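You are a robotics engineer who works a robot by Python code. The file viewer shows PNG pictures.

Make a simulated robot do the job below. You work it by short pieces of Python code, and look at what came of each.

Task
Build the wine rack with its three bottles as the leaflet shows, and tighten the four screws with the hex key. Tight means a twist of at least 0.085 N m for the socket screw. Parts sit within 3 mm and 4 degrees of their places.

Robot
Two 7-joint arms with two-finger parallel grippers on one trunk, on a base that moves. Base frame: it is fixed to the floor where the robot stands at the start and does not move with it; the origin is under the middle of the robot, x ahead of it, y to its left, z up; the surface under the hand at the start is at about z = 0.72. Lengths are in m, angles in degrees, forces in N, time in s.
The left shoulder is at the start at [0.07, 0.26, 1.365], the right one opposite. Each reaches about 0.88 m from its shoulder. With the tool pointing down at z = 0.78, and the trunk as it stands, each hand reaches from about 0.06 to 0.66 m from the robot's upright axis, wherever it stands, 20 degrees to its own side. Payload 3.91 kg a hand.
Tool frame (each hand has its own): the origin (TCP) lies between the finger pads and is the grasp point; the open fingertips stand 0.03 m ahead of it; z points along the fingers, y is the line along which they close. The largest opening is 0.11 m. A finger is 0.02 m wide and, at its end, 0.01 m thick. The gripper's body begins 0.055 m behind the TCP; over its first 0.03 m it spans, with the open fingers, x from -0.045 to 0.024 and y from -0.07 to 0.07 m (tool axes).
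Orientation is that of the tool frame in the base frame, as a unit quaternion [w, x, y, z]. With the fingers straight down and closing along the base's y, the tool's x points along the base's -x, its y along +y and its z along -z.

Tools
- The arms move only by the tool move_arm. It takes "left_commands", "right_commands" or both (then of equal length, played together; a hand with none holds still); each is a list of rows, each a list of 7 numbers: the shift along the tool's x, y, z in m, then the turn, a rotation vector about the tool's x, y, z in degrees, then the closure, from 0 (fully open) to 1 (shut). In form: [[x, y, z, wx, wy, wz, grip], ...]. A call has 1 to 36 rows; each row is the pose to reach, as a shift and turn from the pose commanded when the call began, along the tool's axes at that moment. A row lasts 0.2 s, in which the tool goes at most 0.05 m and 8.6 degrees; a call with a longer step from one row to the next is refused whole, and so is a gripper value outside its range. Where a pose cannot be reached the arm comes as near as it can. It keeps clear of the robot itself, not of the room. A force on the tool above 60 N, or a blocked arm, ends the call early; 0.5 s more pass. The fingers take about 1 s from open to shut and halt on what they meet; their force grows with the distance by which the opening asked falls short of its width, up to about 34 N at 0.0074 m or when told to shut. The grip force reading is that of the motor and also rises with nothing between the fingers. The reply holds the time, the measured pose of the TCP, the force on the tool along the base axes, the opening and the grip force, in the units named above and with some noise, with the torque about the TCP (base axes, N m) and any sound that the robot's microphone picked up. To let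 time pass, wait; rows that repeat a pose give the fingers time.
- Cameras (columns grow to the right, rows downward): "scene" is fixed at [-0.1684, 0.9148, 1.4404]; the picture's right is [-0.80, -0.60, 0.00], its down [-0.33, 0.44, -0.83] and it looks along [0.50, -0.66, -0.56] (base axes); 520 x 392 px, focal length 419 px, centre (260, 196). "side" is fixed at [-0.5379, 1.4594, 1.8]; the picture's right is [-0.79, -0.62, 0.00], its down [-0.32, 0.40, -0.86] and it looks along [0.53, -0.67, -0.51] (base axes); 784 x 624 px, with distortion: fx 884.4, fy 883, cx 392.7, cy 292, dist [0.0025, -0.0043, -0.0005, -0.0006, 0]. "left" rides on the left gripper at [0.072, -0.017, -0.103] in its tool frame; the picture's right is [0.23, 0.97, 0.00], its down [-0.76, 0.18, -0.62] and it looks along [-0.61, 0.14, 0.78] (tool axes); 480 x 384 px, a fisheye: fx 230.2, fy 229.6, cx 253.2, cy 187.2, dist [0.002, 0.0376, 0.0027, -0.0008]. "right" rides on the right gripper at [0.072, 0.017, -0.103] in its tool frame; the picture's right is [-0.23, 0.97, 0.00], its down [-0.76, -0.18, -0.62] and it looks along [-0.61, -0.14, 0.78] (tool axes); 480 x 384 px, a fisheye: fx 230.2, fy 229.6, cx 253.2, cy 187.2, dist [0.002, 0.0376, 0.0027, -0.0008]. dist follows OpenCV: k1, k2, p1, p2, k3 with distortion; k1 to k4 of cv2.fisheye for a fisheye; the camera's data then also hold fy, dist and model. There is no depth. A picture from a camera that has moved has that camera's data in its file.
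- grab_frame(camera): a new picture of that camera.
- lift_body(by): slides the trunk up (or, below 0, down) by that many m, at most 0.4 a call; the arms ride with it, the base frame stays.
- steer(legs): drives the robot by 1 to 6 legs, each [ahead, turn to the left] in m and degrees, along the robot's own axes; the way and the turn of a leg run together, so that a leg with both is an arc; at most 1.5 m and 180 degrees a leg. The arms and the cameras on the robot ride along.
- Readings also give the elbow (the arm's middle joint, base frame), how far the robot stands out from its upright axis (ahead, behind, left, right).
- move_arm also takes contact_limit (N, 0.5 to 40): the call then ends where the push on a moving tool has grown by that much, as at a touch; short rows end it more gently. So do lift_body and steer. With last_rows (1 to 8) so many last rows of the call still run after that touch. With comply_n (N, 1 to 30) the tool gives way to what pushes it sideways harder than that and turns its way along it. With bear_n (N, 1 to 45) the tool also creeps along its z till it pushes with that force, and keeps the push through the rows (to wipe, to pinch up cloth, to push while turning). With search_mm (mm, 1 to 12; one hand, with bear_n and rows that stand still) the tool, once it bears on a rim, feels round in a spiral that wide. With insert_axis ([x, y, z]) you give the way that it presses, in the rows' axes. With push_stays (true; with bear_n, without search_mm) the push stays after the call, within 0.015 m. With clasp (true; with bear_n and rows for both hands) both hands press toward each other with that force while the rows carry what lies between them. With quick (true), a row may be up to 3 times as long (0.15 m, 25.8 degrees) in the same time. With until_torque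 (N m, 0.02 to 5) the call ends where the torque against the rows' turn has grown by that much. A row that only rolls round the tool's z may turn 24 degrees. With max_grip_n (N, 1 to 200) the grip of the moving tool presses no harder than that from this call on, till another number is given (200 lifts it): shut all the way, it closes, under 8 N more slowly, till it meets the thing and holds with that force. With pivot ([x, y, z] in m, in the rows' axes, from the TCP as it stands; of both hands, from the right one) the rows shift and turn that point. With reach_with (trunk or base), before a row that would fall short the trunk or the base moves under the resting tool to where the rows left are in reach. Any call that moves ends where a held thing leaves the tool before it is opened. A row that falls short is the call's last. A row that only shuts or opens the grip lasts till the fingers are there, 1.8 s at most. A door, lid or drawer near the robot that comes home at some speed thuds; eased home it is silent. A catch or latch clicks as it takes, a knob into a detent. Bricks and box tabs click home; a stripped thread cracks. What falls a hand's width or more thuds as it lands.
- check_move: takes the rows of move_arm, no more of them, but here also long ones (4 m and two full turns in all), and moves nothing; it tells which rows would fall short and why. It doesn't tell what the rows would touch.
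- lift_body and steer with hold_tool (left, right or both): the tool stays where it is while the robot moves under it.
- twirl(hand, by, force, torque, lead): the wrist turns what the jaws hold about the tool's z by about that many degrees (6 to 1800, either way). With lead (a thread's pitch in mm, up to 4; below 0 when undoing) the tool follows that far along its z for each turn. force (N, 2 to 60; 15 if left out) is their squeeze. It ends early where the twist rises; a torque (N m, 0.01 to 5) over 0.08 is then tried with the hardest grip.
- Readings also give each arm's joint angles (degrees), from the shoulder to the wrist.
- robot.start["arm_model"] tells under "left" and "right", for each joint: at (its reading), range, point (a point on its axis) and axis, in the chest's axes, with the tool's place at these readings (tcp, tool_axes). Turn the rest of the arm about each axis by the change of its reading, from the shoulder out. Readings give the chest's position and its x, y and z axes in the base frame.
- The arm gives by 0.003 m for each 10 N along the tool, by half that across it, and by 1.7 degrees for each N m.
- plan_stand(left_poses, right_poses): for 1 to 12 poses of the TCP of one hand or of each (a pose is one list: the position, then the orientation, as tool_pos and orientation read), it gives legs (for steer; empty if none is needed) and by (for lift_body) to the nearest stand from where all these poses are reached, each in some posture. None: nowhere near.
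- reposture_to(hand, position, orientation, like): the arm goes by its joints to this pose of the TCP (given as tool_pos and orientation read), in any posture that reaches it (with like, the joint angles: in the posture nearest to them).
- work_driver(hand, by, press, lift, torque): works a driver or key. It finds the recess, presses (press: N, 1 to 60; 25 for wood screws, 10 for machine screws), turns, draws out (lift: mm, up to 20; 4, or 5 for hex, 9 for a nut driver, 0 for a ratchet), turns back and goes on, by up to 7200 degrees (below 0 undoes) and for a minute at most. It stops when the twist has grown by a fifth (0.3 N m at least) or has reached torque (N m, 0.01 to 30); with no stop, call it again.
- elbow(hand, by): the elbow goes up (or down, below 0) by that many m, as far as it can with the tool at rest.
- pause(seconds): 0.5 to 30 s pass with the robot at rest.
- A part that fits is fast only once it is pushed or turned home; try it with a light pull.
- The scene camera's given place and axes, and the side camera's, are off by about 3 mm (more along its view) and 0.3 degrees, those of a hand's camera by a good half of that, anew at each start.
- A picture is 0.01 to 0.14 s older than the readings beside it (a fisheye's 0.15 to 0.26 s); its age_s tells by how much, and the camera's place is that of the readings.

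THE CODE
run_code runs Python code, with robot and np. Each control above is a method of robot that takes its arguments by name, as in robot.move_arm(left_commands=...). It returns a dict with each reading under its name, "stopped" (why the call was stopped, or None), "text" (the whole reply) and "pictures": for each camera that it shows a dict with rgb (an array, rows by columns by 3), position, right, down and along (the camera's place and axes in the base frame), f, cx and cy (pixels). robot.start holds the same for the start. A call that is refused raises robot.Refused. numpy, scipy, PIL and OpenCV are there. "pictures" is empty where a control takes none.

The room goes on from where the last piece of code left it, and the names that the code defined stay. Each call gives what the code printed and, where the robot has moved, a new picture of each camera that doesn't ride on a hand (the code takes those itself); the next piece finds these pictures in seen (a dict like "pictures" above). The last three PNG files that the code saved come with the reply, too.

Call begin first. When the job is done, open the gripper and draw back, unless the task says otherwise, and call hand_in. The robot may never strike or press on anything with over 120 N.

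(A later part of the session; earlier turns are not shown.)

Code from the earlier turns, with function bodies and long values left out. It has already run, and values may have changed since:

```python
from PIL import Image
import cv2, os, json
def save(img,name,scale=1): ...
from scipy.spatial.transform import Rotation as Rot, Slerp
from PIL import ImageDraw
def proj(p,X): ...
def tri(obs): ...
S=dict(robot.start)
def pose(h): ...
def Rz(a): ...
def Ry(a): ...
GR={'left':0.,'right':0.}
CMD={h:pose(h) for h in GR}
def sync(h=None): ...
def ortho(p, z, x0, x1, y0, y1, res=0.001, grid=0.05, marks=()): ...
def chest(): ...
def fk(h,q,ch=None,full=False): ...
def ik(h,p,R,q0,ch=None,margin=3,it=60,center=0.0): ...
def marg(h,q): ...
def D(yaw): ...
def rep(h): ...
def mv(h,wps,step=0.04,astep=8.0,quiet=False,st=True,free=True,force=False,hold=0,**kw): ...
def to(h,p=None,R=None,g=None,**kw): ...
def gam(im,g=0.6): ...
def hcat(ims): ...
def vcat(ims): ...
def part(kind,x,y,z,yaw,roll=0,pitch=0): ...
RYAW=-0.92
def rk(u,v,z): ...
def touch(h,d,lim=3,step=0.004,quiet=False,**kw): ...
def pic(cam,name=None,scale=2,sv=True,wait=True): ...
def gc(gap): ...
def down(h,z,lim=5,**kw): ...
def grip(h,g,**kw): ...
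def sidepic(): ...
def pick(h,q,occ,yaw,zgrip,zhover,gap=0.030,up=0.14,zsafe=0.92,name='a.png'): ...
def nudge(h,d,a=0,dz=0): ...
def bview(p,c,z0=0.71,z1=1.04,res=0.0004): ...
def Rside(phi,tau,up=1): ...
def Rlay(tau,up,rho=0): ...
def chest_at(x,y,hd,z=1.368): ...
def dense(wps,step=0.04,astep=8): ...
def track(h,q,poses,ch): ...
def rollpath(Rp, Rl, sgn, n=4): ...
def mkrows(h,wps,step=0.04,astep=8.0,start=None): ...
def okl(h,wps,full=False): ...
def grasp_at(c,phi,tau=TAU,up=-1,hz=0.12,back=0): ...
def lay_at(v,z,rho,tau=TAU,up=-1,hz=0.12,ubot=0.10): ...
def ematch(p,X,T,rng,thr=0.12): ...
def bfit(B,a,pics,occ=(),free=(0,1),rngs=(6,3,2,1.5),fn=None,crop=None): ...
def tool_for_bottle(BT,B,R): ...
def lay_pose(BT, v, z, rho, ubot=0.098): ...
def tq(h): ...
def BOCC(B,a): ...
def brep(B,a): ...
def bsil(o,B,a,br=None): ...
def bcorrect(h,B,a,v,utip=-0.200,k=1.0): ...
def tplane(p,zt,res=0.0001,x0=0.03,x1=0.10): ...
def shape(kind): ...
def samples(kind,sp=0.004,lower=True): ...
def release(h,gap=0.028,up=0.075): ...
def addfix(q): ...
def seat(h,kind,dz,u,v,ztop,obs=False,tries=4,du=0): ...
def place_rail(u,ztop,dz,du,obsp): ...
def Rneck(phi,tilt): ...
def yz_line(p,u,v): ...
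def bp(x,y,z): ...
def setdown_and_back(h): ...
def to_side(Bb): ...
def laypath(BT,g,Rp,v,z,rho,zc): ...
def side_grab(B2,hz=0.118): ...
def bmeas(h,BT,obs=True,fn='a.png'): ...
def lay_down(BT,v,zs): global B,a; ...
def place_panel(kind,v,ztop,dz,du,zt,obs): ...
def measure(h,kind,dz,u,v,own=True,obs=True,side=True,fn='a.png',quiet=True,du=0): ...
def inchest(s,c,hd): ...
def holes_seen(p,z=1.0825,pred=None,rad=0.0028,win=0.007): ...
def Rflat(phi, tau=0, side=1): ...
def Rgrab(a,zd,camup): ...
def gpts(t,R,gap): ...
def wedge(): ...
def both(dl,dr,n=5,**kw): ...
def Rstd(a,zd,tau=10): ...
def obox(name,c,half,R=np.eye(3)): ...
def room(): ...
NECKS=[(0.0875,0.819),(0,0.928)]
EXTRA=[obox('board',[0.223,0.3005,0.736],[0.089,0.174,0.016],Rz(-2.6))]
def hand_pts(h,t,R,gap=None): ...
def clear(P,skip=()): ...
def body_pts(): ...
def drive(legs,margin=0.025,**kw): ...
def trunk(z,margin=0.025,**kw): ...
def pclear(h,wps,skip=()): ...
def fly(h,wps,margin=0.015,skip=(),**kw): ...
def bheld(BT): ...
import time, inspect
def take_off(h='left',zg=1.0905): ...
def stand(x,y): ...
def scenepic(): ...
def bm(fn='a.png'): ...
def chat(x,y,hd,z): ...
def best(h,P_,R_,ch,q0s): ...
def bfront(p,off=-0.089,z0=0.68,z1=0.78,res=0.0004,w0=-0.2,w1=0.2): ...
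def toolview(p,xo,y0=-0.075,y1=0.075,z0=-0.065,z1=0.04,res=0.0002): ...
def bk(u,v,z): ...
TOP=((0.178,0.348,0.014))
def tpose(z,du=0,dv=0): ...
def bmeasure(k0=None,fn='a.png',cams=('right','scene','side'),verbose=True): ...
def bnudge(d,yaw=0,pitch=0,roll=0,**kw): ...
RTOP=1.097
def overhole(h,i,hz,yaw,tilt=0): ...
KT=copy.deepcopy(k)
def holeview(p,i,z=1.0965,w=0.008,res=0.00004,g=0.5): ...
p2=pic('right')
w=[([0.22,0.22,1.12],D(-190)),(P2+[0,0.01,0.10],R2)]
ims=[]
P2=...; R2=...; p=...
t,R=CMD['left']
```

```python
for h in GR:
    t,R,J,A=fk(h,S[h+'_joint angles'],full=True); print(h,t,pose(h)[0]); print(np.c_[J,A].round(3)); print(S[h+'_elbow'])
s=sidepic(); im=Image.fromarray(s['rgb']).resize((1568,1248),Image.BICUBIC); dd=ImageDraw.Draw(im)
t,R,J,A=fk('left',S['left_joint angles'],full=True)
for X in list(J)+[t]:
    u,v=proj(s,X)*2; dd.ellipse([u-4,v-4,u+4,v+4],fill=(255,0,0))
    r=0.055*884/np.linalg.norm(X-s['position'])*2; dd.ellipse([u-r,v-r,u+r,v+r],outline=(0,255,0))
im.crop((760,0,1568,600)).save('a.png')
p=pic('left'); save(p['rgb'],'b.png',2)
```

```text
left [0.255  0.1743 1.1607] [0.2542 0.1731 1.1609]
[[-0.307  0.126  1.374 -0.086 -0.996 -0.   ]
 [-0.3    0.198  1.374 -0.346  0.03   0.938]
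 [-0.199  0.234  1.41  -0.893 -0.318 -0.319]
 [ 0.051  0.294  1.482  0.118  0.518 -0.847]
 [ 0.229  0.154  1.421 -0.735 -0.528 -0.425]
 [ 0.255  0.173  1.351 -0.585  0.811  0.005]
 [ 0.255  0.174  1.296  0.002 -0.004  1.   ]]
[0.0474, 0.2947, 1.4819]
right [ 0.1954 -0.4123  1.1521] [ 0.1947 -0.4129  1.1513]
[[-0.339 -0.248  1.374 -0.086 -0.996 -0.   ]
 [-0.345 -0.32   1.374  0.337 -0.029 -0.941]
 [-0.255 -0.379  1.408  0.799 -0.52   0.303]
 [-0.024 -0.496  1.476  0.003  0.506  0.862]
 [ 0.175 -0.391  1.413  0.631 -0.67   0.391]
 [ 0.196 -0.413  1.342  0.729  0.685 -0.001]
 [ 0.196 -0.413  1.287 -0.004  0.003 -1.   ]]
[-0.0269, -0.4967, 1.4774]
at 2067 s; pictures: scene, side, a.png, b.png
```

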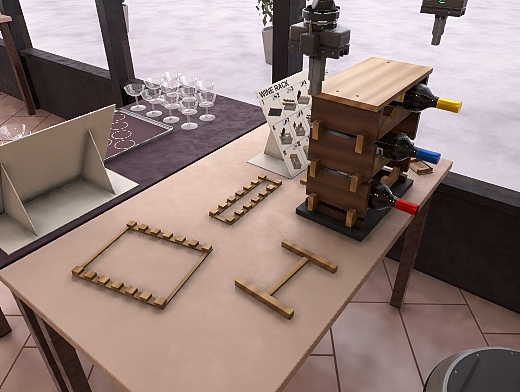

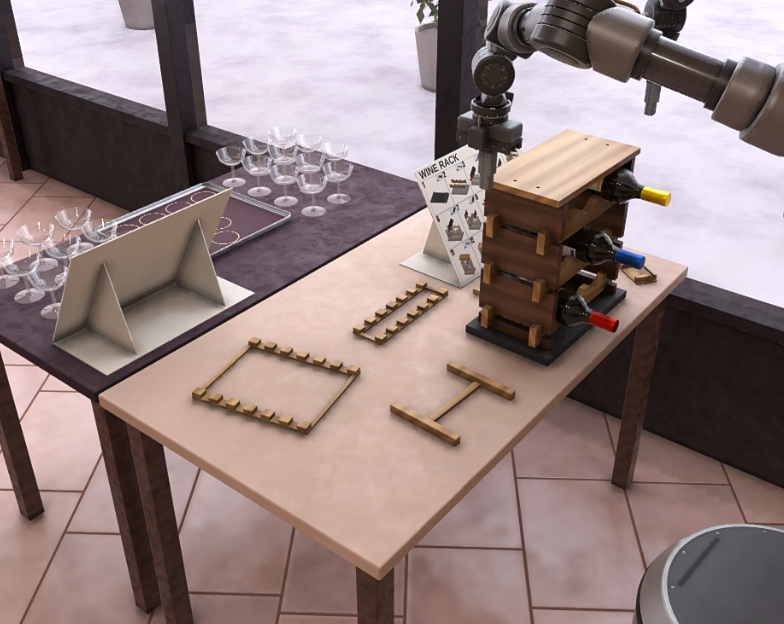

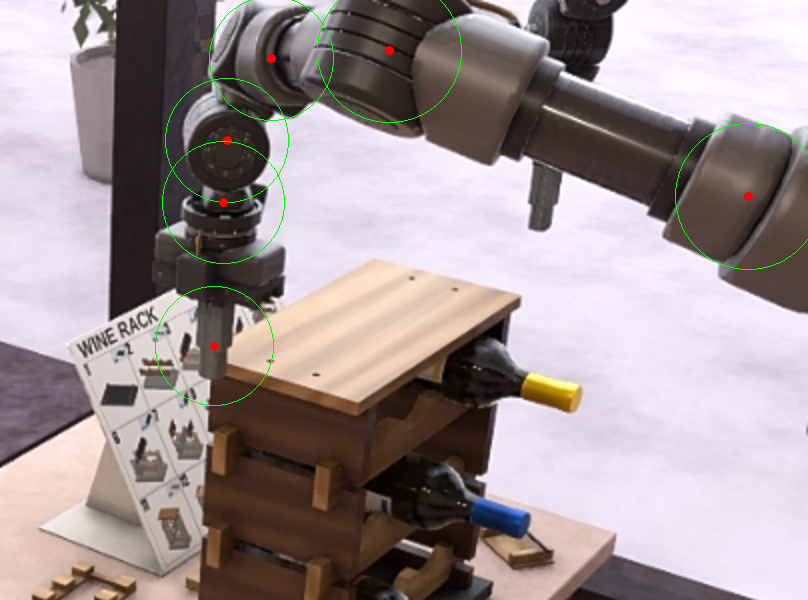

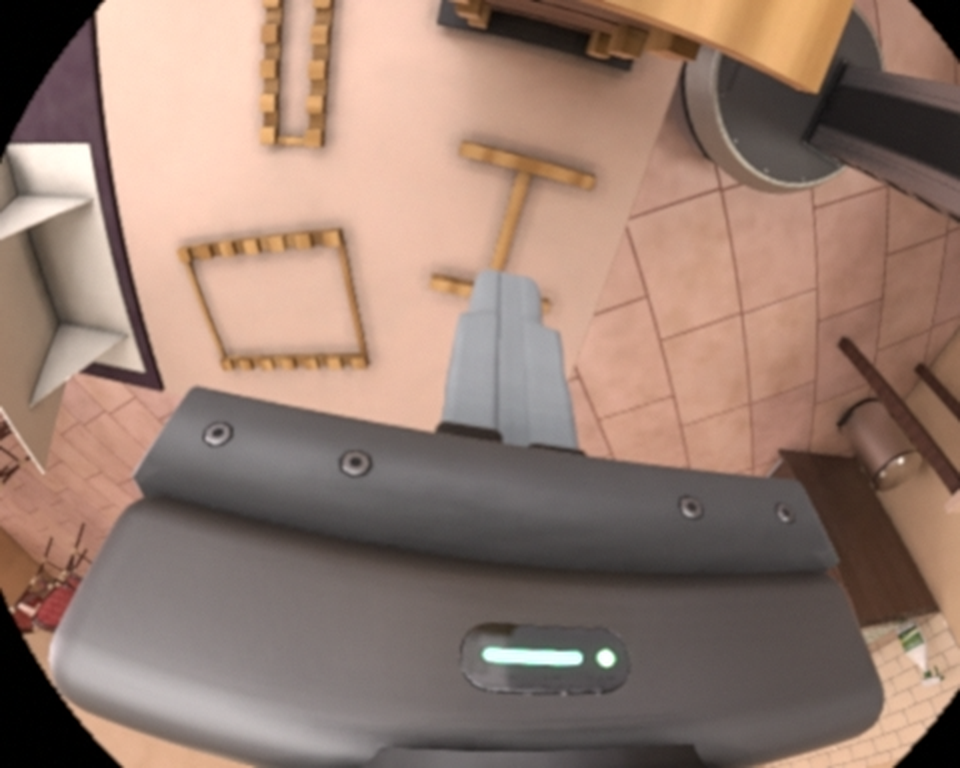

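```python
def room():
    Rr=Rz(RYAW); O=[obox('table',[0.435,0.105,0.70],[0.358,0.62,0.02]),obox('table2',[1.2,0.1,0.78],[0.4,0.65,0.1]),
       obox('rack',rk(0,0,(0.72+RTOP)/2),[0.090,0.175,(RTOP-0.72)/2],Rr),obox('rackbase',rk(0,0,0.731),[0.104,0.179,0.011],Rr),obox('leaflet',[0.541,-0.298,0.8485],[0.15,0.212,0.003],Ry(-60)),
       obox('wall',[0.3,-0.80,1.0],[2,0.06,1.0]),obox('keyholder',[0.165,-0.41,0.735],[0.055,0.05,0.017]),obox('screws',[0.413,-0.155,0.735],[0.02,0.08,0.02])]
    for v,z in NECKS: O+=[obox('neck',rk(-0.17,v,z),[0.031,0.015,0.015],Rr),obox('shoulder',rk(-0.115,v,z),[0.027,0.035,0.035],Rr),obox('bottom',rk(0.09,v,z),[0.01,0.036,0.036],Rr)]
    return O+EXTRA
def arm_pts(h,q,ch=None):
    t,R,J,A=fk(h,q,ch,True); P=[]
    for i,j,r0,r1 in((2,3,0.065,0.062),(3,4,0.065,0.055),(4,5,0.055,0.052),(5,6,0.052,0.042)):
        P.append(np.c_[J[i]+np.linspace(0,1,6)[:,None]*(J[j]-J[i]),np.linspace(r0,r1,6)])
    return np.vstack(P)
def postures(h,P_,R_,ch,n=6,seed=0):
    out=[]
    for q0 in([90,20,-110,90,-60,10,0],[50,30,-100,70,-30,0,0],[70,0,-120,70,-40,10,0],[50,50,-80,70,-50,-20,0],[30,20,-60,70,-50,-40,0]):
        q,e,an=ik(h,np.array(P_),R_,q0,ch,center=0.0)
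        if e<0.002 and an<1: out.append((clear(arm_pts(h,q,ch))[0],round(marg(h,q)),np.round(q).astype(int).tolist()))
    return sorted(out,reverse=True)
import itertools; res=[]; t0=time.time()
for bx,by,hd,z in itertools.product((-0.12,-0.04,0.04),(-0.1,0.0,0.1,0.2),(0,-20,-40),(1.36,)):
    ch=chat(bx,by,hd,z)
    a1=postures('left',[0.414,-0.208,0.768],D(-180),ch)
    if not a1: continue
    a0=postures('left',[0.414,-0.102,0.768],D(-180),ch)
    if a0: res.append((min(a1[0][0],a0[0][0]),bx,by,hd,z,a1[0],a0[0]))
for r in sorted(res,reverse=True)[:14]: print(r)
print(time.time()-t0)
for yw in(-180,-90,-270,-135): print(yw,[clear(hand_pts('left',np.array([0.414,y,0.768]),D(yw),0.02),skip=('screws','table')) for y in(-0.102,-0.208)])
```

```text
(0.021, 0.04, 0.1, -40, 1.36, (0.032, 16, [53, -7, -91, 41, -63, -26, -8]), (0.021, 27, [63, 6, -120, 77, -53, -20, 22]))
(0.021, 0.04, 0.0, -20, 1.36, (0.03, 6, [57, -17, -113, 46, -59, -15, -4]), (0.021, 24, [58, 1, -112, 75, -60, -26, 3]))
(0.021, 0.04, 0.0, -40, 1.36, (0.032, 28, [63, 6, -119, 76, -53, -19, 21]), (0.021, 27, [55, 22, -110, 94, -57, -35, 17]))
(0.021, 0.04, -0.1, -20, 1.36, (0.032, 23, [58, 0, -112, 74, -60, -25, 3]), (0.021, 27, [57, 16, -114, 92, -57, -32, 3]))
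(0.021, 0.04, -0.1, -40, 1.36, (0.032, 26, [61, 18, -121, 94, -51, -30, 23]), (0.021, 33, [51, 36, -113, 106, -51, -42, 12]))
(0.021, -0.04, 0.0, -40, 1.36, (0.032, 20, [53, 13, -90, 63, -64, -28, -7]), (0.021, 31, [59, 27, -110, 86, -53, -25, 6]))
(0.021, -0.04, -0.1, -20, 1.36, (0.03, 23, [61, 0, -114, 62, -56, -15, -7]), (0.021, 31, [62, 17, -115, 81, -53, -22, -7]))
(0.021, -0.04, -0.1, -40, 1.36, (0.032, 31, [59, 26, -110, 85, -53, -25, 6]), (0.021, 27, [43, 43, -91, 97, -57, -36, -7]))
(0.021, -0.12, -0.1, -40, 1.36, (0.03, 34, [62, 27, -112, 73, -50, -14, -4]), (0.021, 34, [60, 42, -113, 87, -45, -20, -8]))
(0.009, -0.12, 0.0, -40, 1.36, (0.009, 31, [63, 11, -112, 51, -53, -5, -6]), (0.021, 34, [62, 28, -112, 74, -50, -15, -4]))
(-0.01, -0.04, 0.1, -40, 1.36, (-0.01, 12, [63, -11, -130, 32, -49, 11, 7]), (0.021, 28, [61, 12, -109, 67, -56, -17, 5]))
(-0.012, 0.04, -0.1, 0, 1.36, (-0.012, 3, [50, -20, -104, 46, -63, -27, -26]), (0.021, 18, [59, -5, -117, 73, -58, -23, -11]))
(-0.019, -0.12, -0.1, -20, 1.36, (-0.019, 13, [67, -6, -134, 44, -45, 9, -6]), (0.01, 15, [70, 11, -132, 67, -41, -3, -7]))
(-0.033, -0.04, 0.0, -20, 1.36, (-0.033, 3, [51, -20, -77, 14, -56, -31, -50]), (0.021, 24, [61, 1, -114, 63, -56, -15, -7]))
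6.374554872512817
-180 [(0.018, 'bottom'), (0.026, 'leaflet')]
-90 [(0.013, 'rack'), (0.014, 'rack')]
-270 [(0.01, 'bottom'), (0.014, 'rack')]
-135 [(0.007, 'rack'), (0.009, 'rack')]
at 2067 s; pictures: none, as the robot has not moved
```

```python
def body_pts():
    P=[]; cp,cR=chest()
    for h in GR: P+=[hand_pts(h,*pose(h)),arm_pts(h,S[h+'_joint angles'])]
    P.append(np.array([list(cp+cR@[x,y,z])+[0.02] for x in(0,0.115) for y in np.linspace(-.15,.15,7) for z in(-0.16,0)]))
    P.append(np.array([list(cp+cR@[-0.15,y,0])[:2]+[z,0.03] for y in(-.04,.04) for z in np.arange(0.7,1.2,0.04)]))
    return np.vstack(P)
def rel(x,y,z):
    bx,by,hd=S['robot x, y, heading']; return np.array([bx,by,0])+Rz(hd)@[x,y,z]
hd=S['robot x, y, heading'][2]
fly('right',[(CMD['right'][0]+[0,0,0.03],D(-120)),(rel(0.42,-0.18,1.19),D(-180+hd))])
fly('left',[(rel(0.52,0.25,1.19),D(-200+hd)),(rel(0.45,0.18,1.19),D(-140+hd))])
x,y,hd=S['robot x, y, heading']; tx,ty=-0.247,0.174; an=np.degrees(np.arctan2(ty-y,tx-x)); d_=np.hypot(x-tx,y-ty)
drive([[0,an-hd],[d_,0],[0,-40-an]]); rep('left'); rep('right'); print(S['right_elbow'],S['left_elbow'])
```

```text
r [ 0.0099 -0.2725  1.1886] rpy [  0.12  -0.11 174.73] F [0.6, -0.9, 0.0] T [0.0, -0.03, -0.04] gap 0.0001 gf 26.9 q [118, 27, -112, 128, -68, 15, 10] 
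l [0.0695 0.0842 1.1919] rpy [  -0.08    0.14 -145.2 ] F [-1.0, 0.2, -0.8] T [0.02, 0.02, 0.01] gap 0.0 gf 27.0 q [117, 26, -112, 122, -69, 16, 44] 
clearance (0.057, 'rack') base [-0.2442, 0.181, -38.8] chest [-0.2452, 0.1788, 1.3753] None []
l [0.2159 0.0355 1.191 ] rpy [   0.      0.11 -179.2 ] F [-0.2, 1.4, 0.3] T [0.03, -0.01, -0.02] gap 0.0 gf 26.0 q [117, 26, -112, 122, -69, 16, 44] 
r [-0.0331 -0.225   1.1891] rpy [  0.04  -0.11 140.59] F [-0.8, -0.2, 0.4] T [-0.02, 0.01, -0.02] gap 0.0001 gf 26.6 q [118, 27, -112, 128, -68, 15, 10] 
[-0.2012, -0.3794, 1.5274] [0.3102, 0.246, 1.5243]
at 2088 s; pictures: scene, side
```

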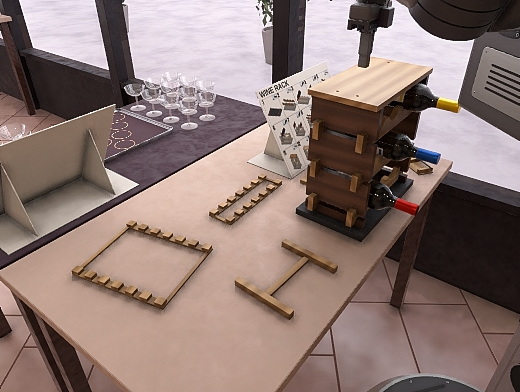

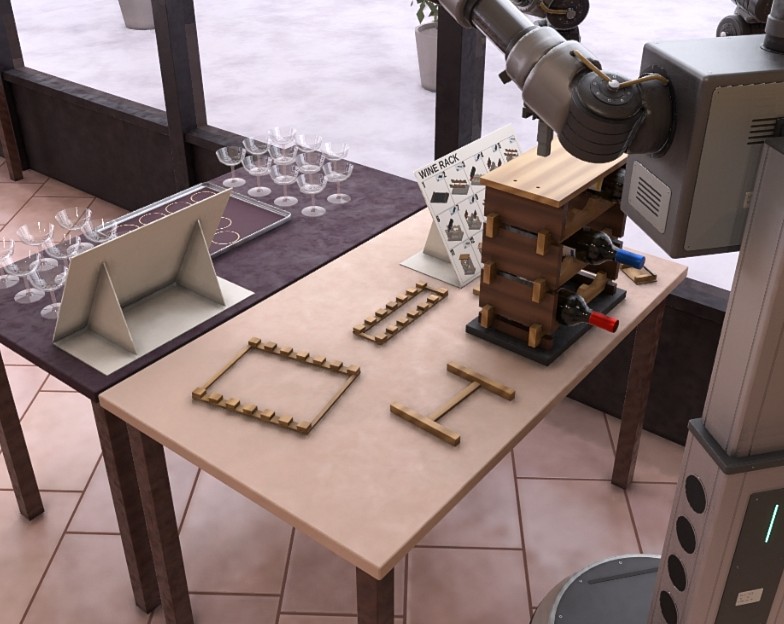

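```python
w=[([0.33,0.16,1.18],D(-180),gc(0.02)),([0.33,0.30,0.98],D(-180),gc(0.02)),([0.23,0.35,0.84],D(-180),gc(0.02))]
print(pclear('left',w),okl('left',w)); fly('left',w)
drive([[0.27,0]]); rep('left'); rep('right'); print(S['right_elbow'],S['left_elbow'],clear(body_pts()))
```

```text
(0.054, 'rack') 13 rows: every row is in reach
l [0.2326 0.3503 0.8388] rpy [  0.     0.   179.77] F [0.1, 0.3, -0.1] T [0.01, 0.01, 0.0] gap 0.0199 gf 0.1 q [60, 67, -122, 113, -35, -31, -18] 
clearance (0.066, 'stand') base [-0.03, 0.0032, -39.2] chest [-0.0305, 0.0053, 1.3763] None []
l [0.4468 0.1732 0.8382] rpy [  0.11   0.12 179.43] F [-0.2, 0.1, -0.1] T [0.03, -0.02, 0.05] gap 0.0199 gf 0.1 q [60, 67, -122, 113, -35, -31, -18] 
r [ 0.1781 -0.4013  1.1881] rpy [  0.08  -0.22 140.27] F [0.6, -0.5, 0.8] T [0.01, -0.01, -0.01] gap 0.0001 gf 26.8 q [118, 27, -112, 128, -68, 14, 10] 
[0.0122, -0.5515, 1.529] [0.5133, 0.3326, 1.2756] (0.08, 'rack')
at 2097 s; pictures: scene, side
```

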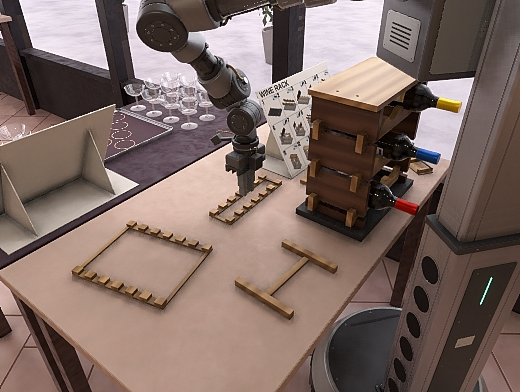

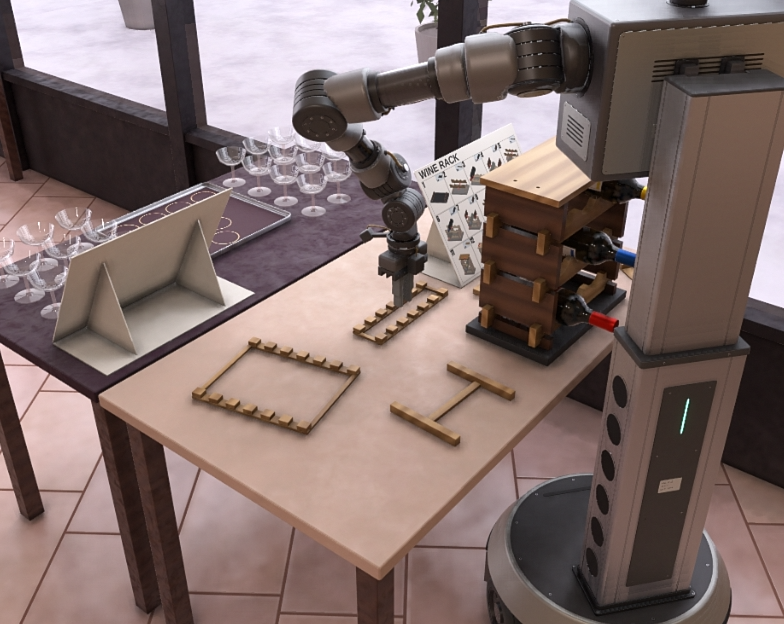

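```python
def creep(h,P_,R_=None,seg=0.07,margin=0.012,skip=('screws',),guard=None,quiet=True):
    P_=np.array(P_,float); R_=CMD[h][1] if R_ is None else R_; p0,R0=CMD[h]; n=max(1,int(np.ceil(np.linalg.norm(P_-p0)/seg))); rv=Rot.from_matrix(R_@R0.T).as_rotvec()
    for i in range(1,n+1):
        p=p0+(P_-p0)*i/n; R=Rot.from_rotvec(rv*i/n).as_matrix()@R0
        q,e,an=ik(h,p,R,S[h+'_joint angles']); c=min(clear(arm_pts(h,q),skip),clear(hand_pts(h,p,R),skip))
        if c[0]<margin: raise RuntimeError('creep stopped: predicted clearance %s at %s'%(c,p))
        kw={'contact_limit':guard} if guard else {}
        mv(h,[(p,R)],step=0.015,quiet=True,st=(i==n),**kw)
        if S['stopped']: rep(h); raise RuntimeError('touched')
        c2=clear(arm_pts(h,S[h+'_joint angles']),skip)
        if not quiet or i==n: print('  at',p.round(3),'pred',c,'arm',c2,'elbow',S[h+'_elbow'])
creep('left',[0.425,0.0,0.82],D(-180),quiet=False)
p=pic('left'); save(p['rgb'][:250],'a.png',2.5)
ortho(p,0.745,0.36,0.50,-0.25,-0.05,res=0.0002,grid=0.02).save('b.png')
```

```text
at [0.44  0.115 0.832] pred (0.057, 'rack') arm (0.065, 'rack') elbow [0.5278, 0.2808, 1.2514]
  at [0.432 0.058 0.826] pred (0.043, 'rack') arm (0.048, 'rack') elbow [0.5337, 0.2206, 1.2371]
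  at [0.425 0.    0.82 ] pred (0.037, 'rack') arm (0.04, 'rack') elbow [0.5333, 0.164, 1.2242]
at 2103 s; pictures: scene, side, a.png, b.png
```

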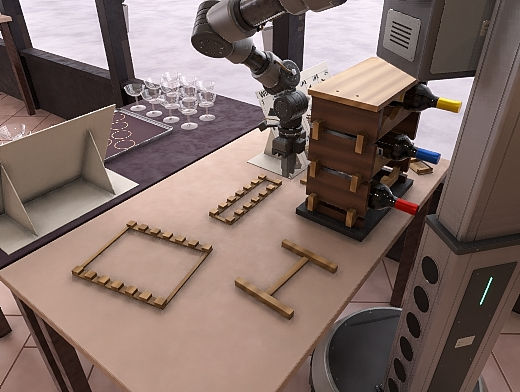

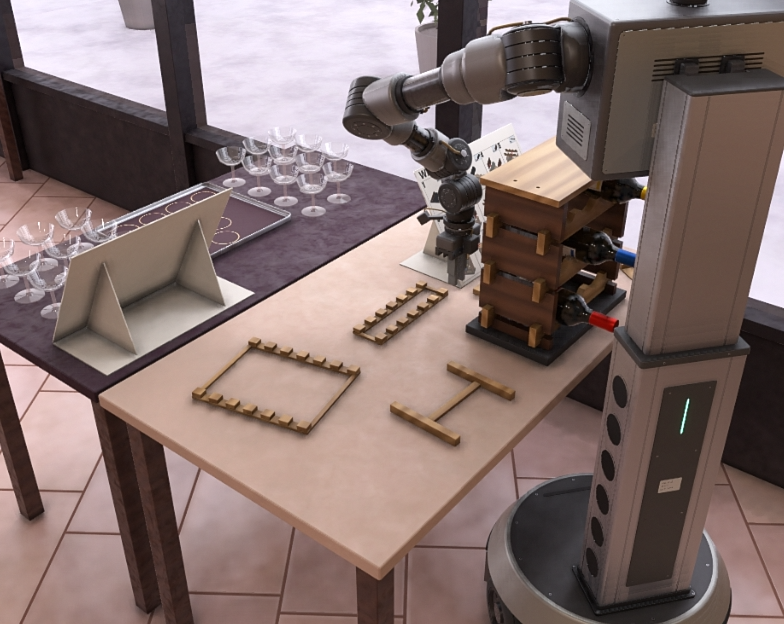

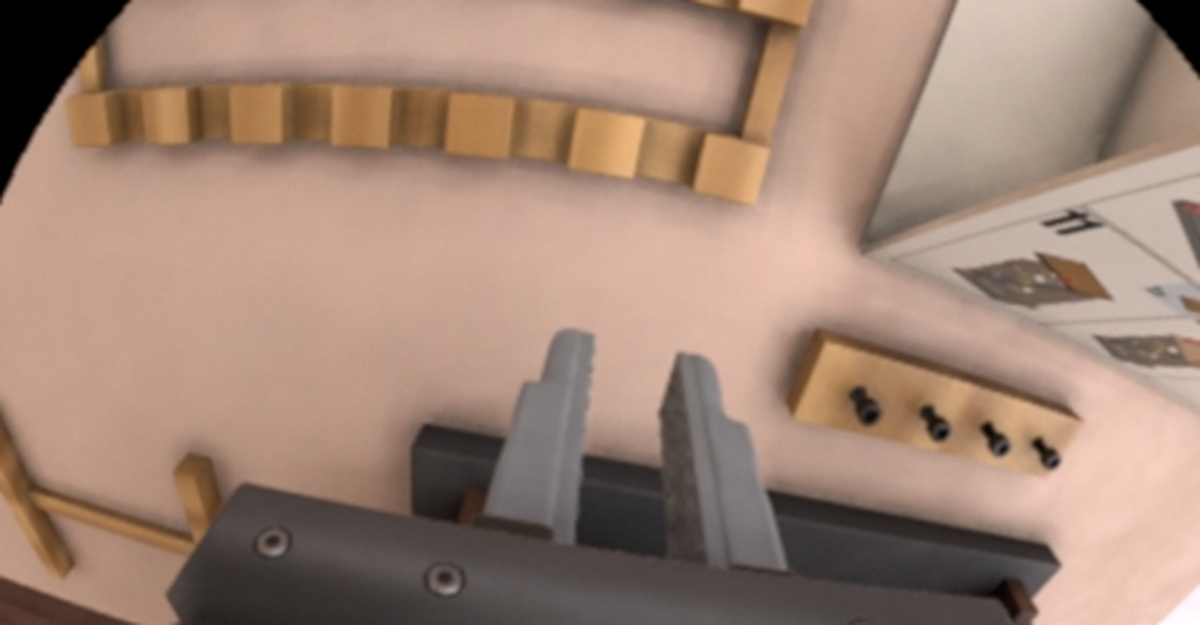

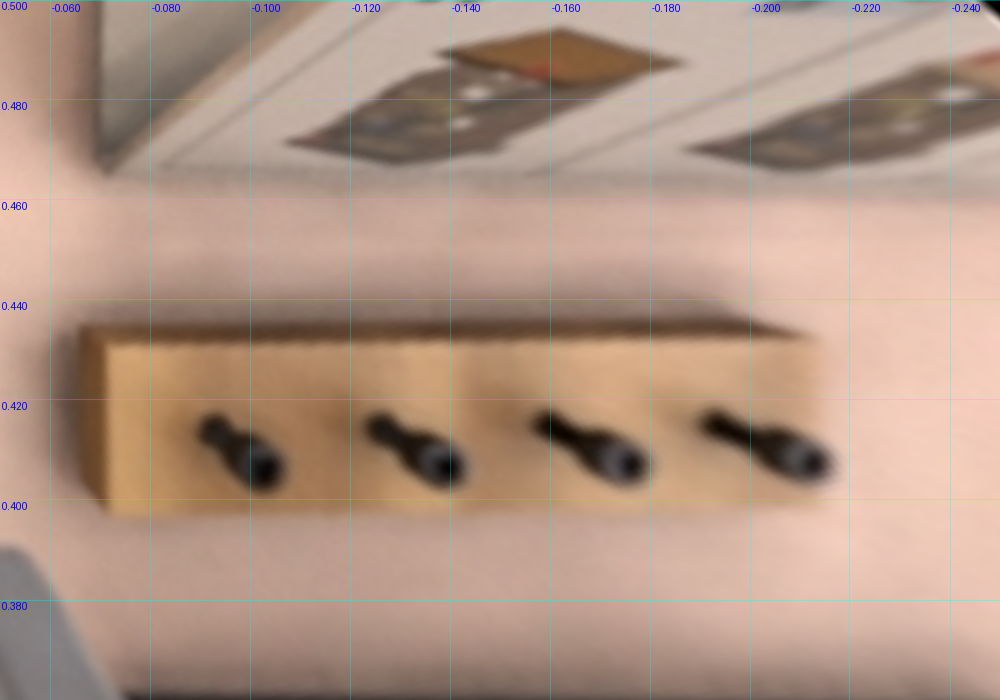

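```python
pS=[p]
creep('left',[0.42,-0.10,0.815],guard=5); pS.append(pic('left'))
creep('left',[0.42,-0.19,0.815],guard=5); pS.append(pic('left'))
ims=[]
for q in pS:
    c=proj(q,np.array([0.413,-0.15,0.745])).astype(int); print(c); x0,y0=c[0]-90,c[1]-35
    im=gam(Image.fromarray(q['rgb']).crop((x0,y0,x0+180,y0+70)).resize((1260,490),Image.BICUBIC),0.6); ImageDraw.Draw(im).text((2,2),'%d %d'%(x0,y0),fill=(255,0,0)); ims.append(im)
vcat(ims).save('a.png')
```

```text
at [ 0.42  -0.1    0.815] pred (0.032, 'bottom') arm (0.034, 'bottom') elbow [0.5196, 0.0739, 1.2073]
  at [ 0.42  -0.19   0.815] pred (0.025, 'bottom') arm (0.027, 'bottom') elbow [0.4864, -0.005, 1.2054]
[387 170]
[306 150]
[197 122]
at 2116 s; pictures: scene, side, a.png
```

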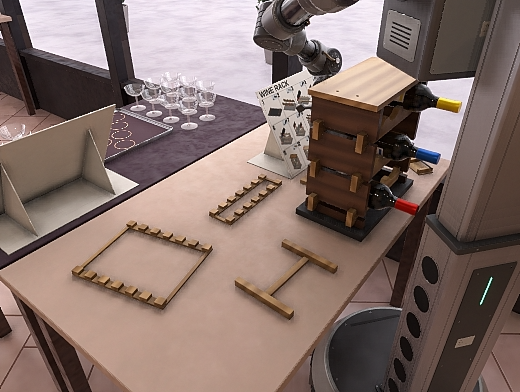

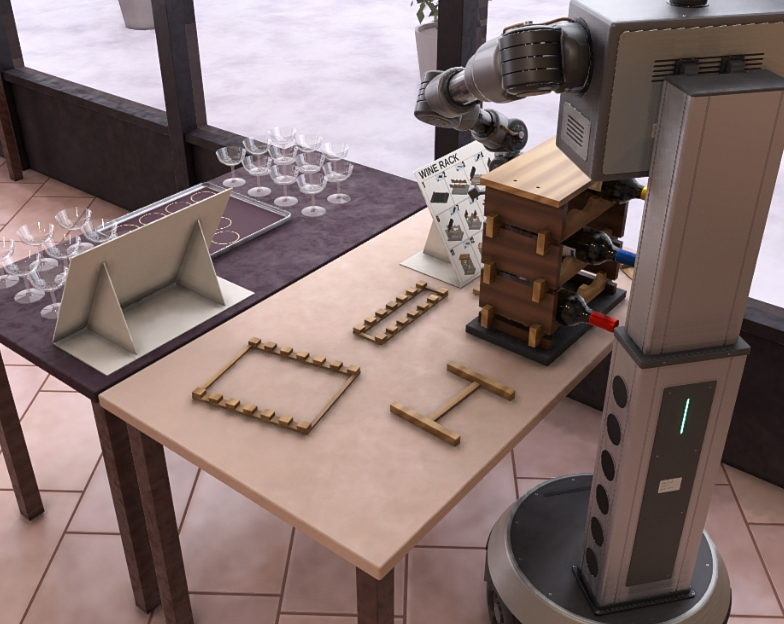

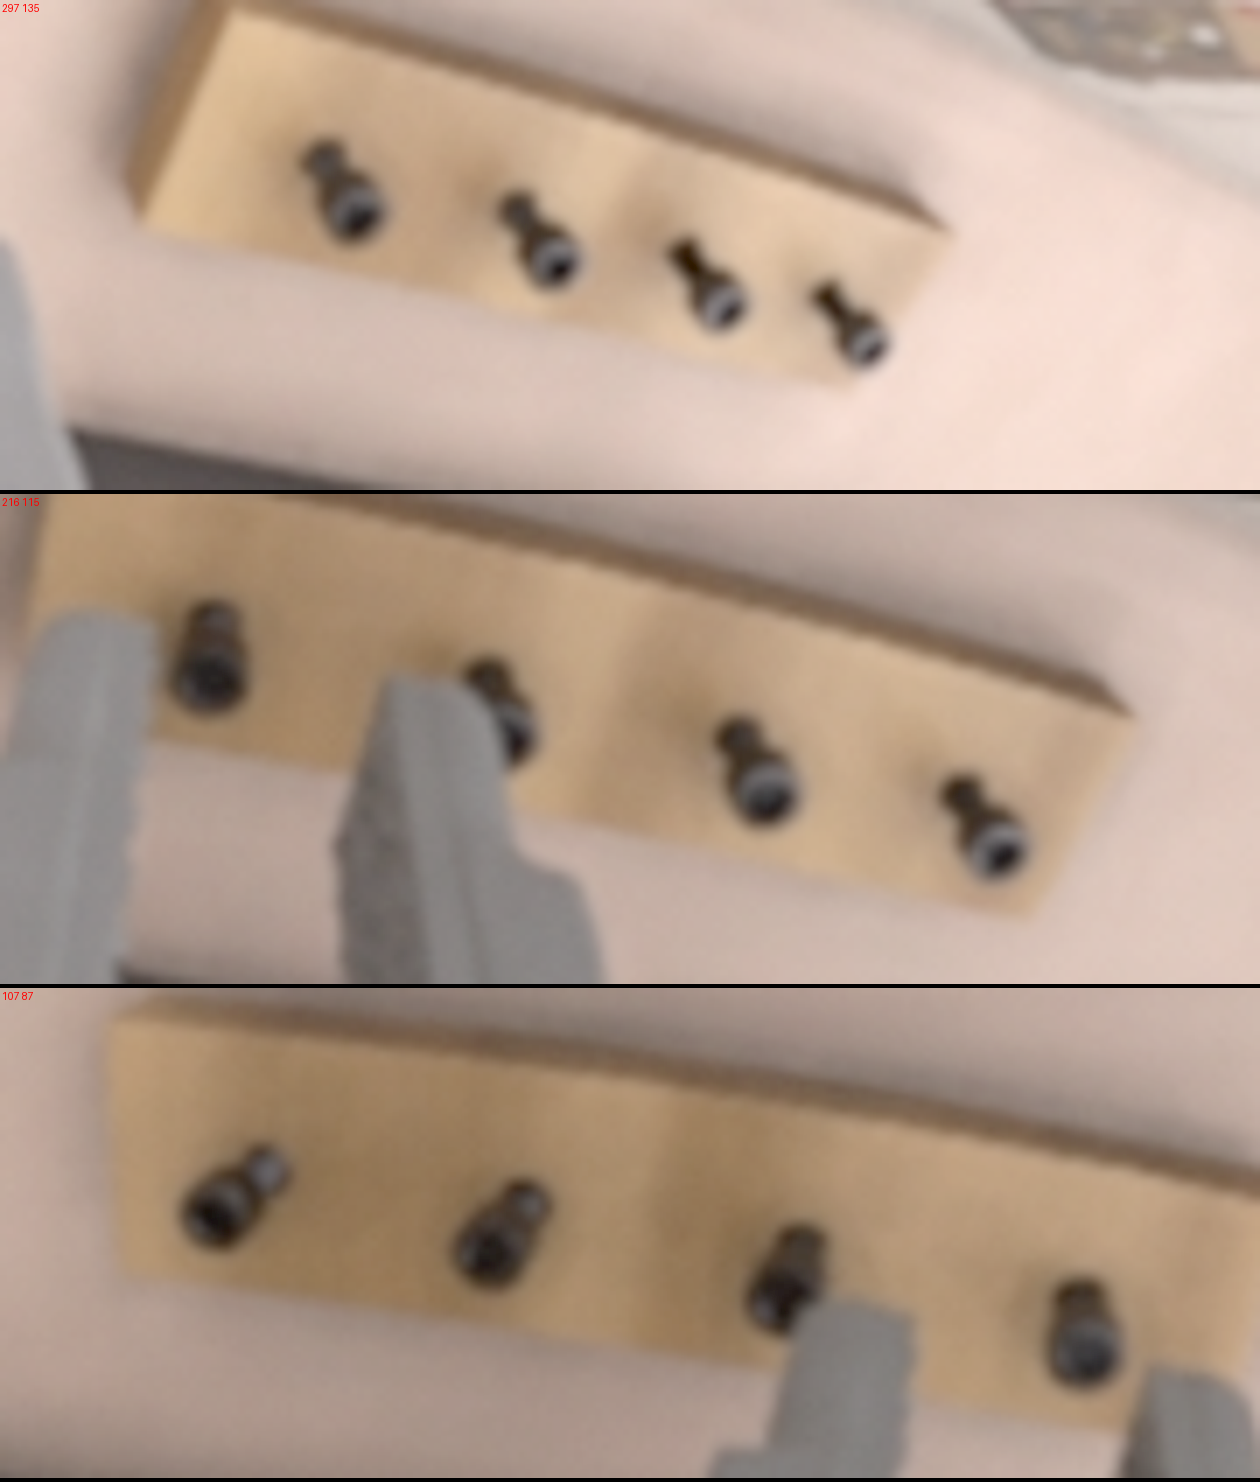

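```python
org=[(297,135,0),(216,115,494),(107,87,988)]
def px(i,x,y): return (pS[i],org[i][0]+x/7,org[i][1]+(y-org[i][2])/7)
heads=[[(0,355,213),(1,210,683),(2,213,1219)],[(0,553,263),(2,488,1257)],[(0,721,305),(1,766,795),(2,782,1303)],[(0,866,343),(1,996,851),(2,1083,1356)]]
feet=[[(0,323,160),(1,212,625),(2,267,1168)],[(0,517,210),(1,488,678),(2,527,1203)],[(0,683,256),(1,740,737),(2,803,1247)],[(0,826,297),(1,961,793),(2,1081,1300)]]
SC=[]
for hh,ff in zip(heads,feet):
    X,e=tri([px(*o) for o in hh]); F_,e2=tri([px(*o) for o in ff]); SC.append(X); print(X.round(4),e,F_.round(4),e2)
print(tri([px(0,955,233),px(1,1138,717)]),tri([px(0,233,10),px(2,110,1018)]))
```

```text
[ 0.4095 -0.0985  0.7492] [0.45, 1.09, 0.66] [ 0.4097 -0.0988  0.734 ] [1.21, 1.41, 0.45]
[ 0.4094 -0.1339  0.7495] [0.1, 0.1] [ 0.4104 -0.1341  0.7343] [1.3, 1.6, 0.41]
[ 0.4105 -0.1688  0.7489] [0.53, 1.42, 0.9] [ 0.4109 -0.1692  0.7347] [1.3, 1.5, 0.32]
[ 0.411  -0.2041  0.7487] [0.55, 1.3, 0.79] [ 0.4114 -0.204   0.7352] [1.28, 1.56, 0.37]
(array([ 0.431 , -0.2228,  0.7367]), [1.11, 1.11]) (array([ 0.4271, -0.0767,  0.7337]), [0.25, 0.25])
at 2116 s; pictures: none, as the robot has not moved
```

```python
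from scipy.optimize import minimize
def cyl_poly(p,A,B_,r):
    a=(B_-A)/np.linalg.norm(B_-A); e1=np.cross(a,[1,0.1,0.05]); e1/=np.linalg.norm(e1); e2=np.cross(a,e1); th=np.linspace(0,2*np.pi,24,endpoint=False); C=r*(np.cos(th)[:,None]*e1+np.sin(th)[:,None]*e2)
    return proj(p,np.vstack([A+C,B_+C]))
def fillhull(shape,uv,o,ss=6):
    m=np.zeros((shape[0]*ss,shape[1]*ss),np.uint8)
    for q in uv: cv2.fillConvexPoly(m,cv2.convexHull((((q-o)*ss-0.5)*16).round().astype(np.int32)),255,cv2.LINE_AA,4)
    return cv2.resize(m.astype(np.float32)/255,(shape[1],shape[0]),interpolation=cv2.INTER_AREA)
def finger_polys(p,grow=0.0008):
    out=[]
    for (t,R),gap in ([(p['tool'],p['gap'])] if 'tool' in p else [])+p.get('others',[]):
        for s_ in(-1,1):
            for z0,z1,th in((0.03,0.0,0.010),(0.0,-0.055,0.015)):
                X=np.array([[x,s_*y,z] for x in(-0.01-grow,0.01+grow) for y in(gap/2-grow,gap/2+th+grow) for z in(z0+grow,z1)])@R.T+t
                if ((X-p['position'])@p['along']).min()>0.02: out.append(proj(p,X))
    return out
SR,SH,SS=0.00425,0.005,0.0024
def screw_polys(p,X,a,L,head=True): return ([cyl_poly(p,X,X+a*SH,SR)] if head else [])+[cyl_poly(p,X+a*SH,X+a*(SH+L),SS)]
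def sfit(ps,X,a,L,free=(0,1),sig=1.0,fn=None,prior=None):
    # X top of the head, a the axis toward the tip, L visible shank length; params: x y z (mm), tilt1 tilt2 (deg), L (mm)
    X=np.array(X,float); a=np.array(a,float); free=list(free); e1=np.array([1.,0,0]); e1=e1-a*(a@e1); e1/=np.linalg.norm(e1); e2=np.cross(e1,a); Ds=[]
    def un(z):
        d=np.zeros(6); d[free]=z; aa=a+np.radians(d[3])*e1*2+np.radians(d[4])*e2*2; return X+d[:3]*0.001,aa/np.linalg.norm(aa),L+d[5]*0.001
    for p in ps:
        uv=np.vstack(screw_polys(p,X,a,L)); o=np.floor(uv.min(0)-7).astype(int); e=np.ceil(uv.max(0)+7).astype(int); im=p['rgb'][o[1]:e[1],o[0]:e[0],0].astype(float)
        w=fillhull(im.shape,finger_polys(p),o); w=(cv2.dilate(w,np.ones((3,3)))<0.1); yy,xx=np.mgrid[:im.shape[0],:im.shape[1]]; Ds.append((p,o,im,w,xx/20,yy/20))
    def model(Dd,z):
        p,o,im,w,xx,yy=Dd; m=cv2.GaussianBlur(fillhull(im.shape,screw_polys(p,*un(z)),o),(0,0),sig); A_=np.stack([m,1-m,(1-m)*xx,(1-m)*yy],-1)
        c=np.linalg.lstsq(A_[w],im[w],rcond=None)[0]; return A_@c,c
    def f(z): return sum(np.mean((model(Dd,z)[0]-Dd[2])[Dd[3]]**2)/Dd[2][Dd[3]].var() for Dd in Ds)+(0 if prior is None else np.sum((z*prior)**2))
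    n=len(free); so=minimize(f,np.zeros(n),method='Nelder-Mead',options=dict(initial_simplex=np.vstack([np.zeros(n),np.eye(n)*1.2]),xatol=0.03,fatol=1e-5,maxfev=500))
    Xn,an,Ln=un(so.x)
    if fn:
        ims=[]
        for Dd in Ds:
            p,o,im,w=Dd[:4]; sc_=max(4,360//im.shape[0]); I=gam(Image.fromarray(p['rgb'][o[1]:o[1]+im.shape[0],o[0]:o[0]+im.shape[1]]).resize((im.shape[1]*sc_,im.shape[0]*sc_),Image.BICUBIC),0.7); dd=ImageDraw.Draw(I)
            for q in screw_polys(p,Xn,an,Ln): dd.polygon([tuple(x) for x in cv2.convexHull(((q-o)*sc_).astype(np.float32))[:,0]],outline=(0,255,0))
            ims.append(I)
        hcat(ims).save(fn)
    return Xn,an,Ln,so.fun/len(ps)
DN=np.array([0,0,-1.])
for i in range(4): print(sfit([pS[0],pS[2]] if i!=2 else pS[:2],SC[i],DN,0.010,free=(0,1,2,5),fn='a.png'))
creep('left',[0.4115,-0.204,0.792],guard=4)
p=pic('left'); X,a_,L_,e=sfit([p],SC[3],DN,0.010,fn='b.png'); t,R=p['tool']; print(X,e,'in tool',(R.T@(X-t)*1000).round(2)); save(p['rgb'][:250],'c.png',2)
```

```text
(array([ 0.4091, -0.0989,  0.7501]), array([ 0.,  0., -1.]), np.float64(0.012340645255346975), np.float64(0.07762995604730025))
(array([ 0.4096, -0.134 ,  0.7505]), array([ 0.,  0., -1.]), np.float64(0.013702437531318125), np.float64(0.10207427749052855))
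(array([ 0.411 , -0.1684,  0.7499]), array([ 0.,  0., -1.]), np.float64(0.013036585713605643), np.float64(0.1375134997795442))
(array([ 0.4107, -0.2041,  0.7503]), array([ 0.,  0., -1.]), np.float64(0.012644509382605284), np.float64(0.09676421470814066))
  at [ 0.412 -0.204  0.792] pred (0.02, 'bottom') arm (0.022, 'bottom') elbow [0.4655, -0.0172, 1.188]
[ 0.4095 -0.2032  0.7487] 0.11654312533637916 in tool [-2.17 -1.84 43.67]
at 2120 s; pictures: scene, side, a.png, b.png, c.png
```

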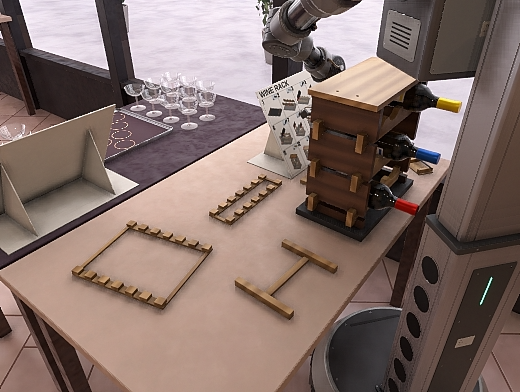

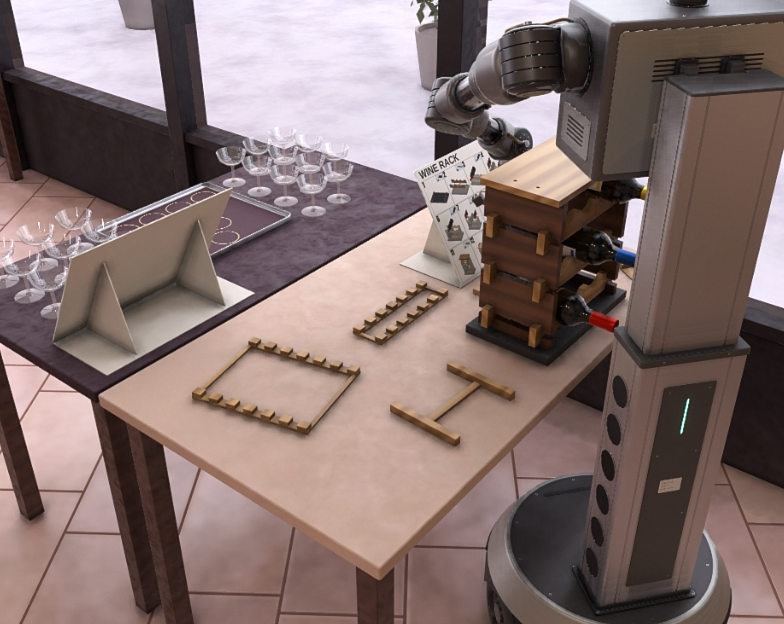

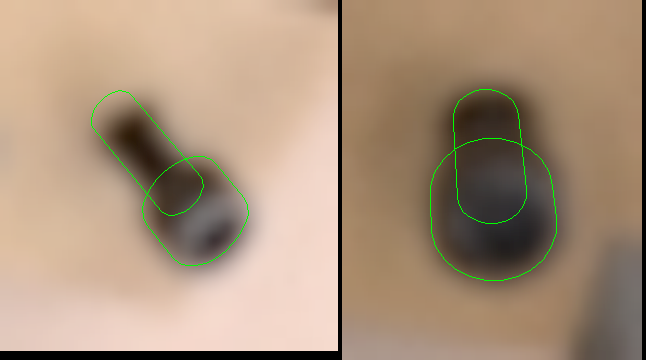

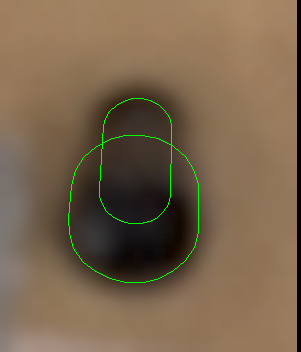

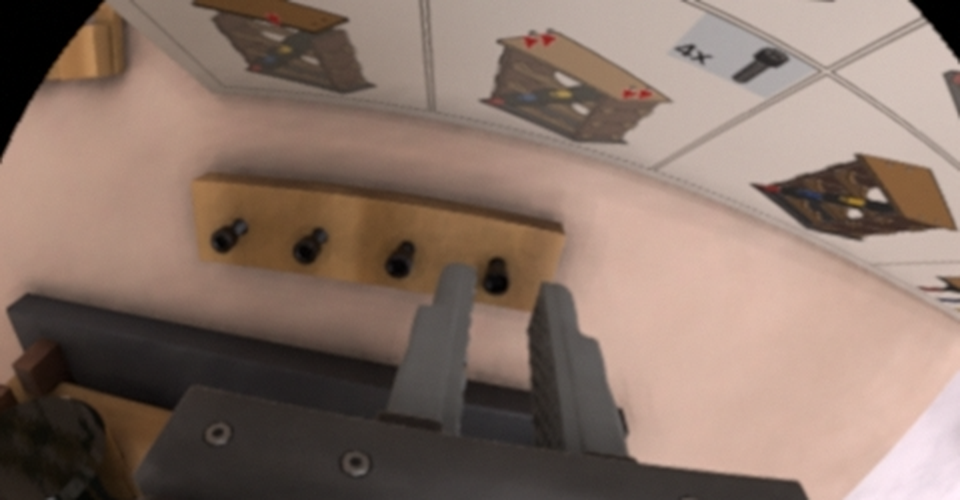

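```python
ZH=0.7498
def scentre(h,X0,n=3,tol=0.0006,dz=0):
    for i in range(n):
        p=pic(h); X,a_,L_,e=sfit([p],[X0[0],X0[1],ZH],DN,0.012); t,R=p['tool']; o=R.T@(X-t); print('  screw in tool mm',(o*1000).round(2),'res %.2f'%e); X0=X
        if np.hypot(*o[:2])<tol or i==n-1: return X,o
        to(h,CMD[h][0]+R@[o[0],o[1],0]*0.85,free=False,quiet=True)
def spick(h,X0):
    X,o=scentre(h,X0,n=2,tol=0.001)
    if down(h,0.7715,lim=3,quiet=True): rep(h); raise RuntimeError('touched going down')
    X,o=scentre(h,X)
    grip(h,1); p0,R=CMD[h]
    assert 0.005<S[h+'_finger_gap']<0.0095
    mv(h,[(p0+[0,0,0.016],R)],step=0.002,contact_limit=4,free=False,quiet=True)
    if S['stopped']: rep(h); raise RuntimeError('held back')
    to(h,p0+[0,0,0.045],step=0.01); return o
o=spick('left',X)
p=pic('left'); t,R=p['tool']
X,a_,L_,e=sfit([p],t+R@[o[0],0,o[2]],R[:,2],0.02,free=(0,1,5),fn='a.png'); print((R.T@(X-t)*1000).round(2),L_,e); save(p['rgb'][:250],'b.png',2)
```

```text
screw in tool mm [-1.91 -1.9  42.62] res 0.10
  screw in tool mm [-0.52 -0.61 42.92] res 0.12
  screw in tool mm [-0.12  0.73 18.43] res 0.33
  screw in tool mm [-1.68 -0.6  19.3 ] res 0.34
  screw in tool mm [-0.45  0.01 18.41] res 0.32
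l [ 0.4111 -0.2018  0.7682] rpy [ -0.11  -0.   179.77] F [-0.3, -0.7, 0.3] T [0.01, -0.02, -0.01] gap 0.0089 gf 34.0 q [60, 9, -112, 64, -53, -16, 5] 
l [ 0.4093 -0.2028  0.8136] rpy [ -0.11  -0.   179.77] F [0.4, -0.9, 0.2] T [0.0, -0.01, 0.01] gap 0.0089 gf 33.9 q [64, 11, -111, 74, -58, -17, 12] 
[-1.25  0.54 18.41] 0.020419073898306307 0.008832443037670244
at 2137 s; pictures: scene, side, a.png, b.png
```

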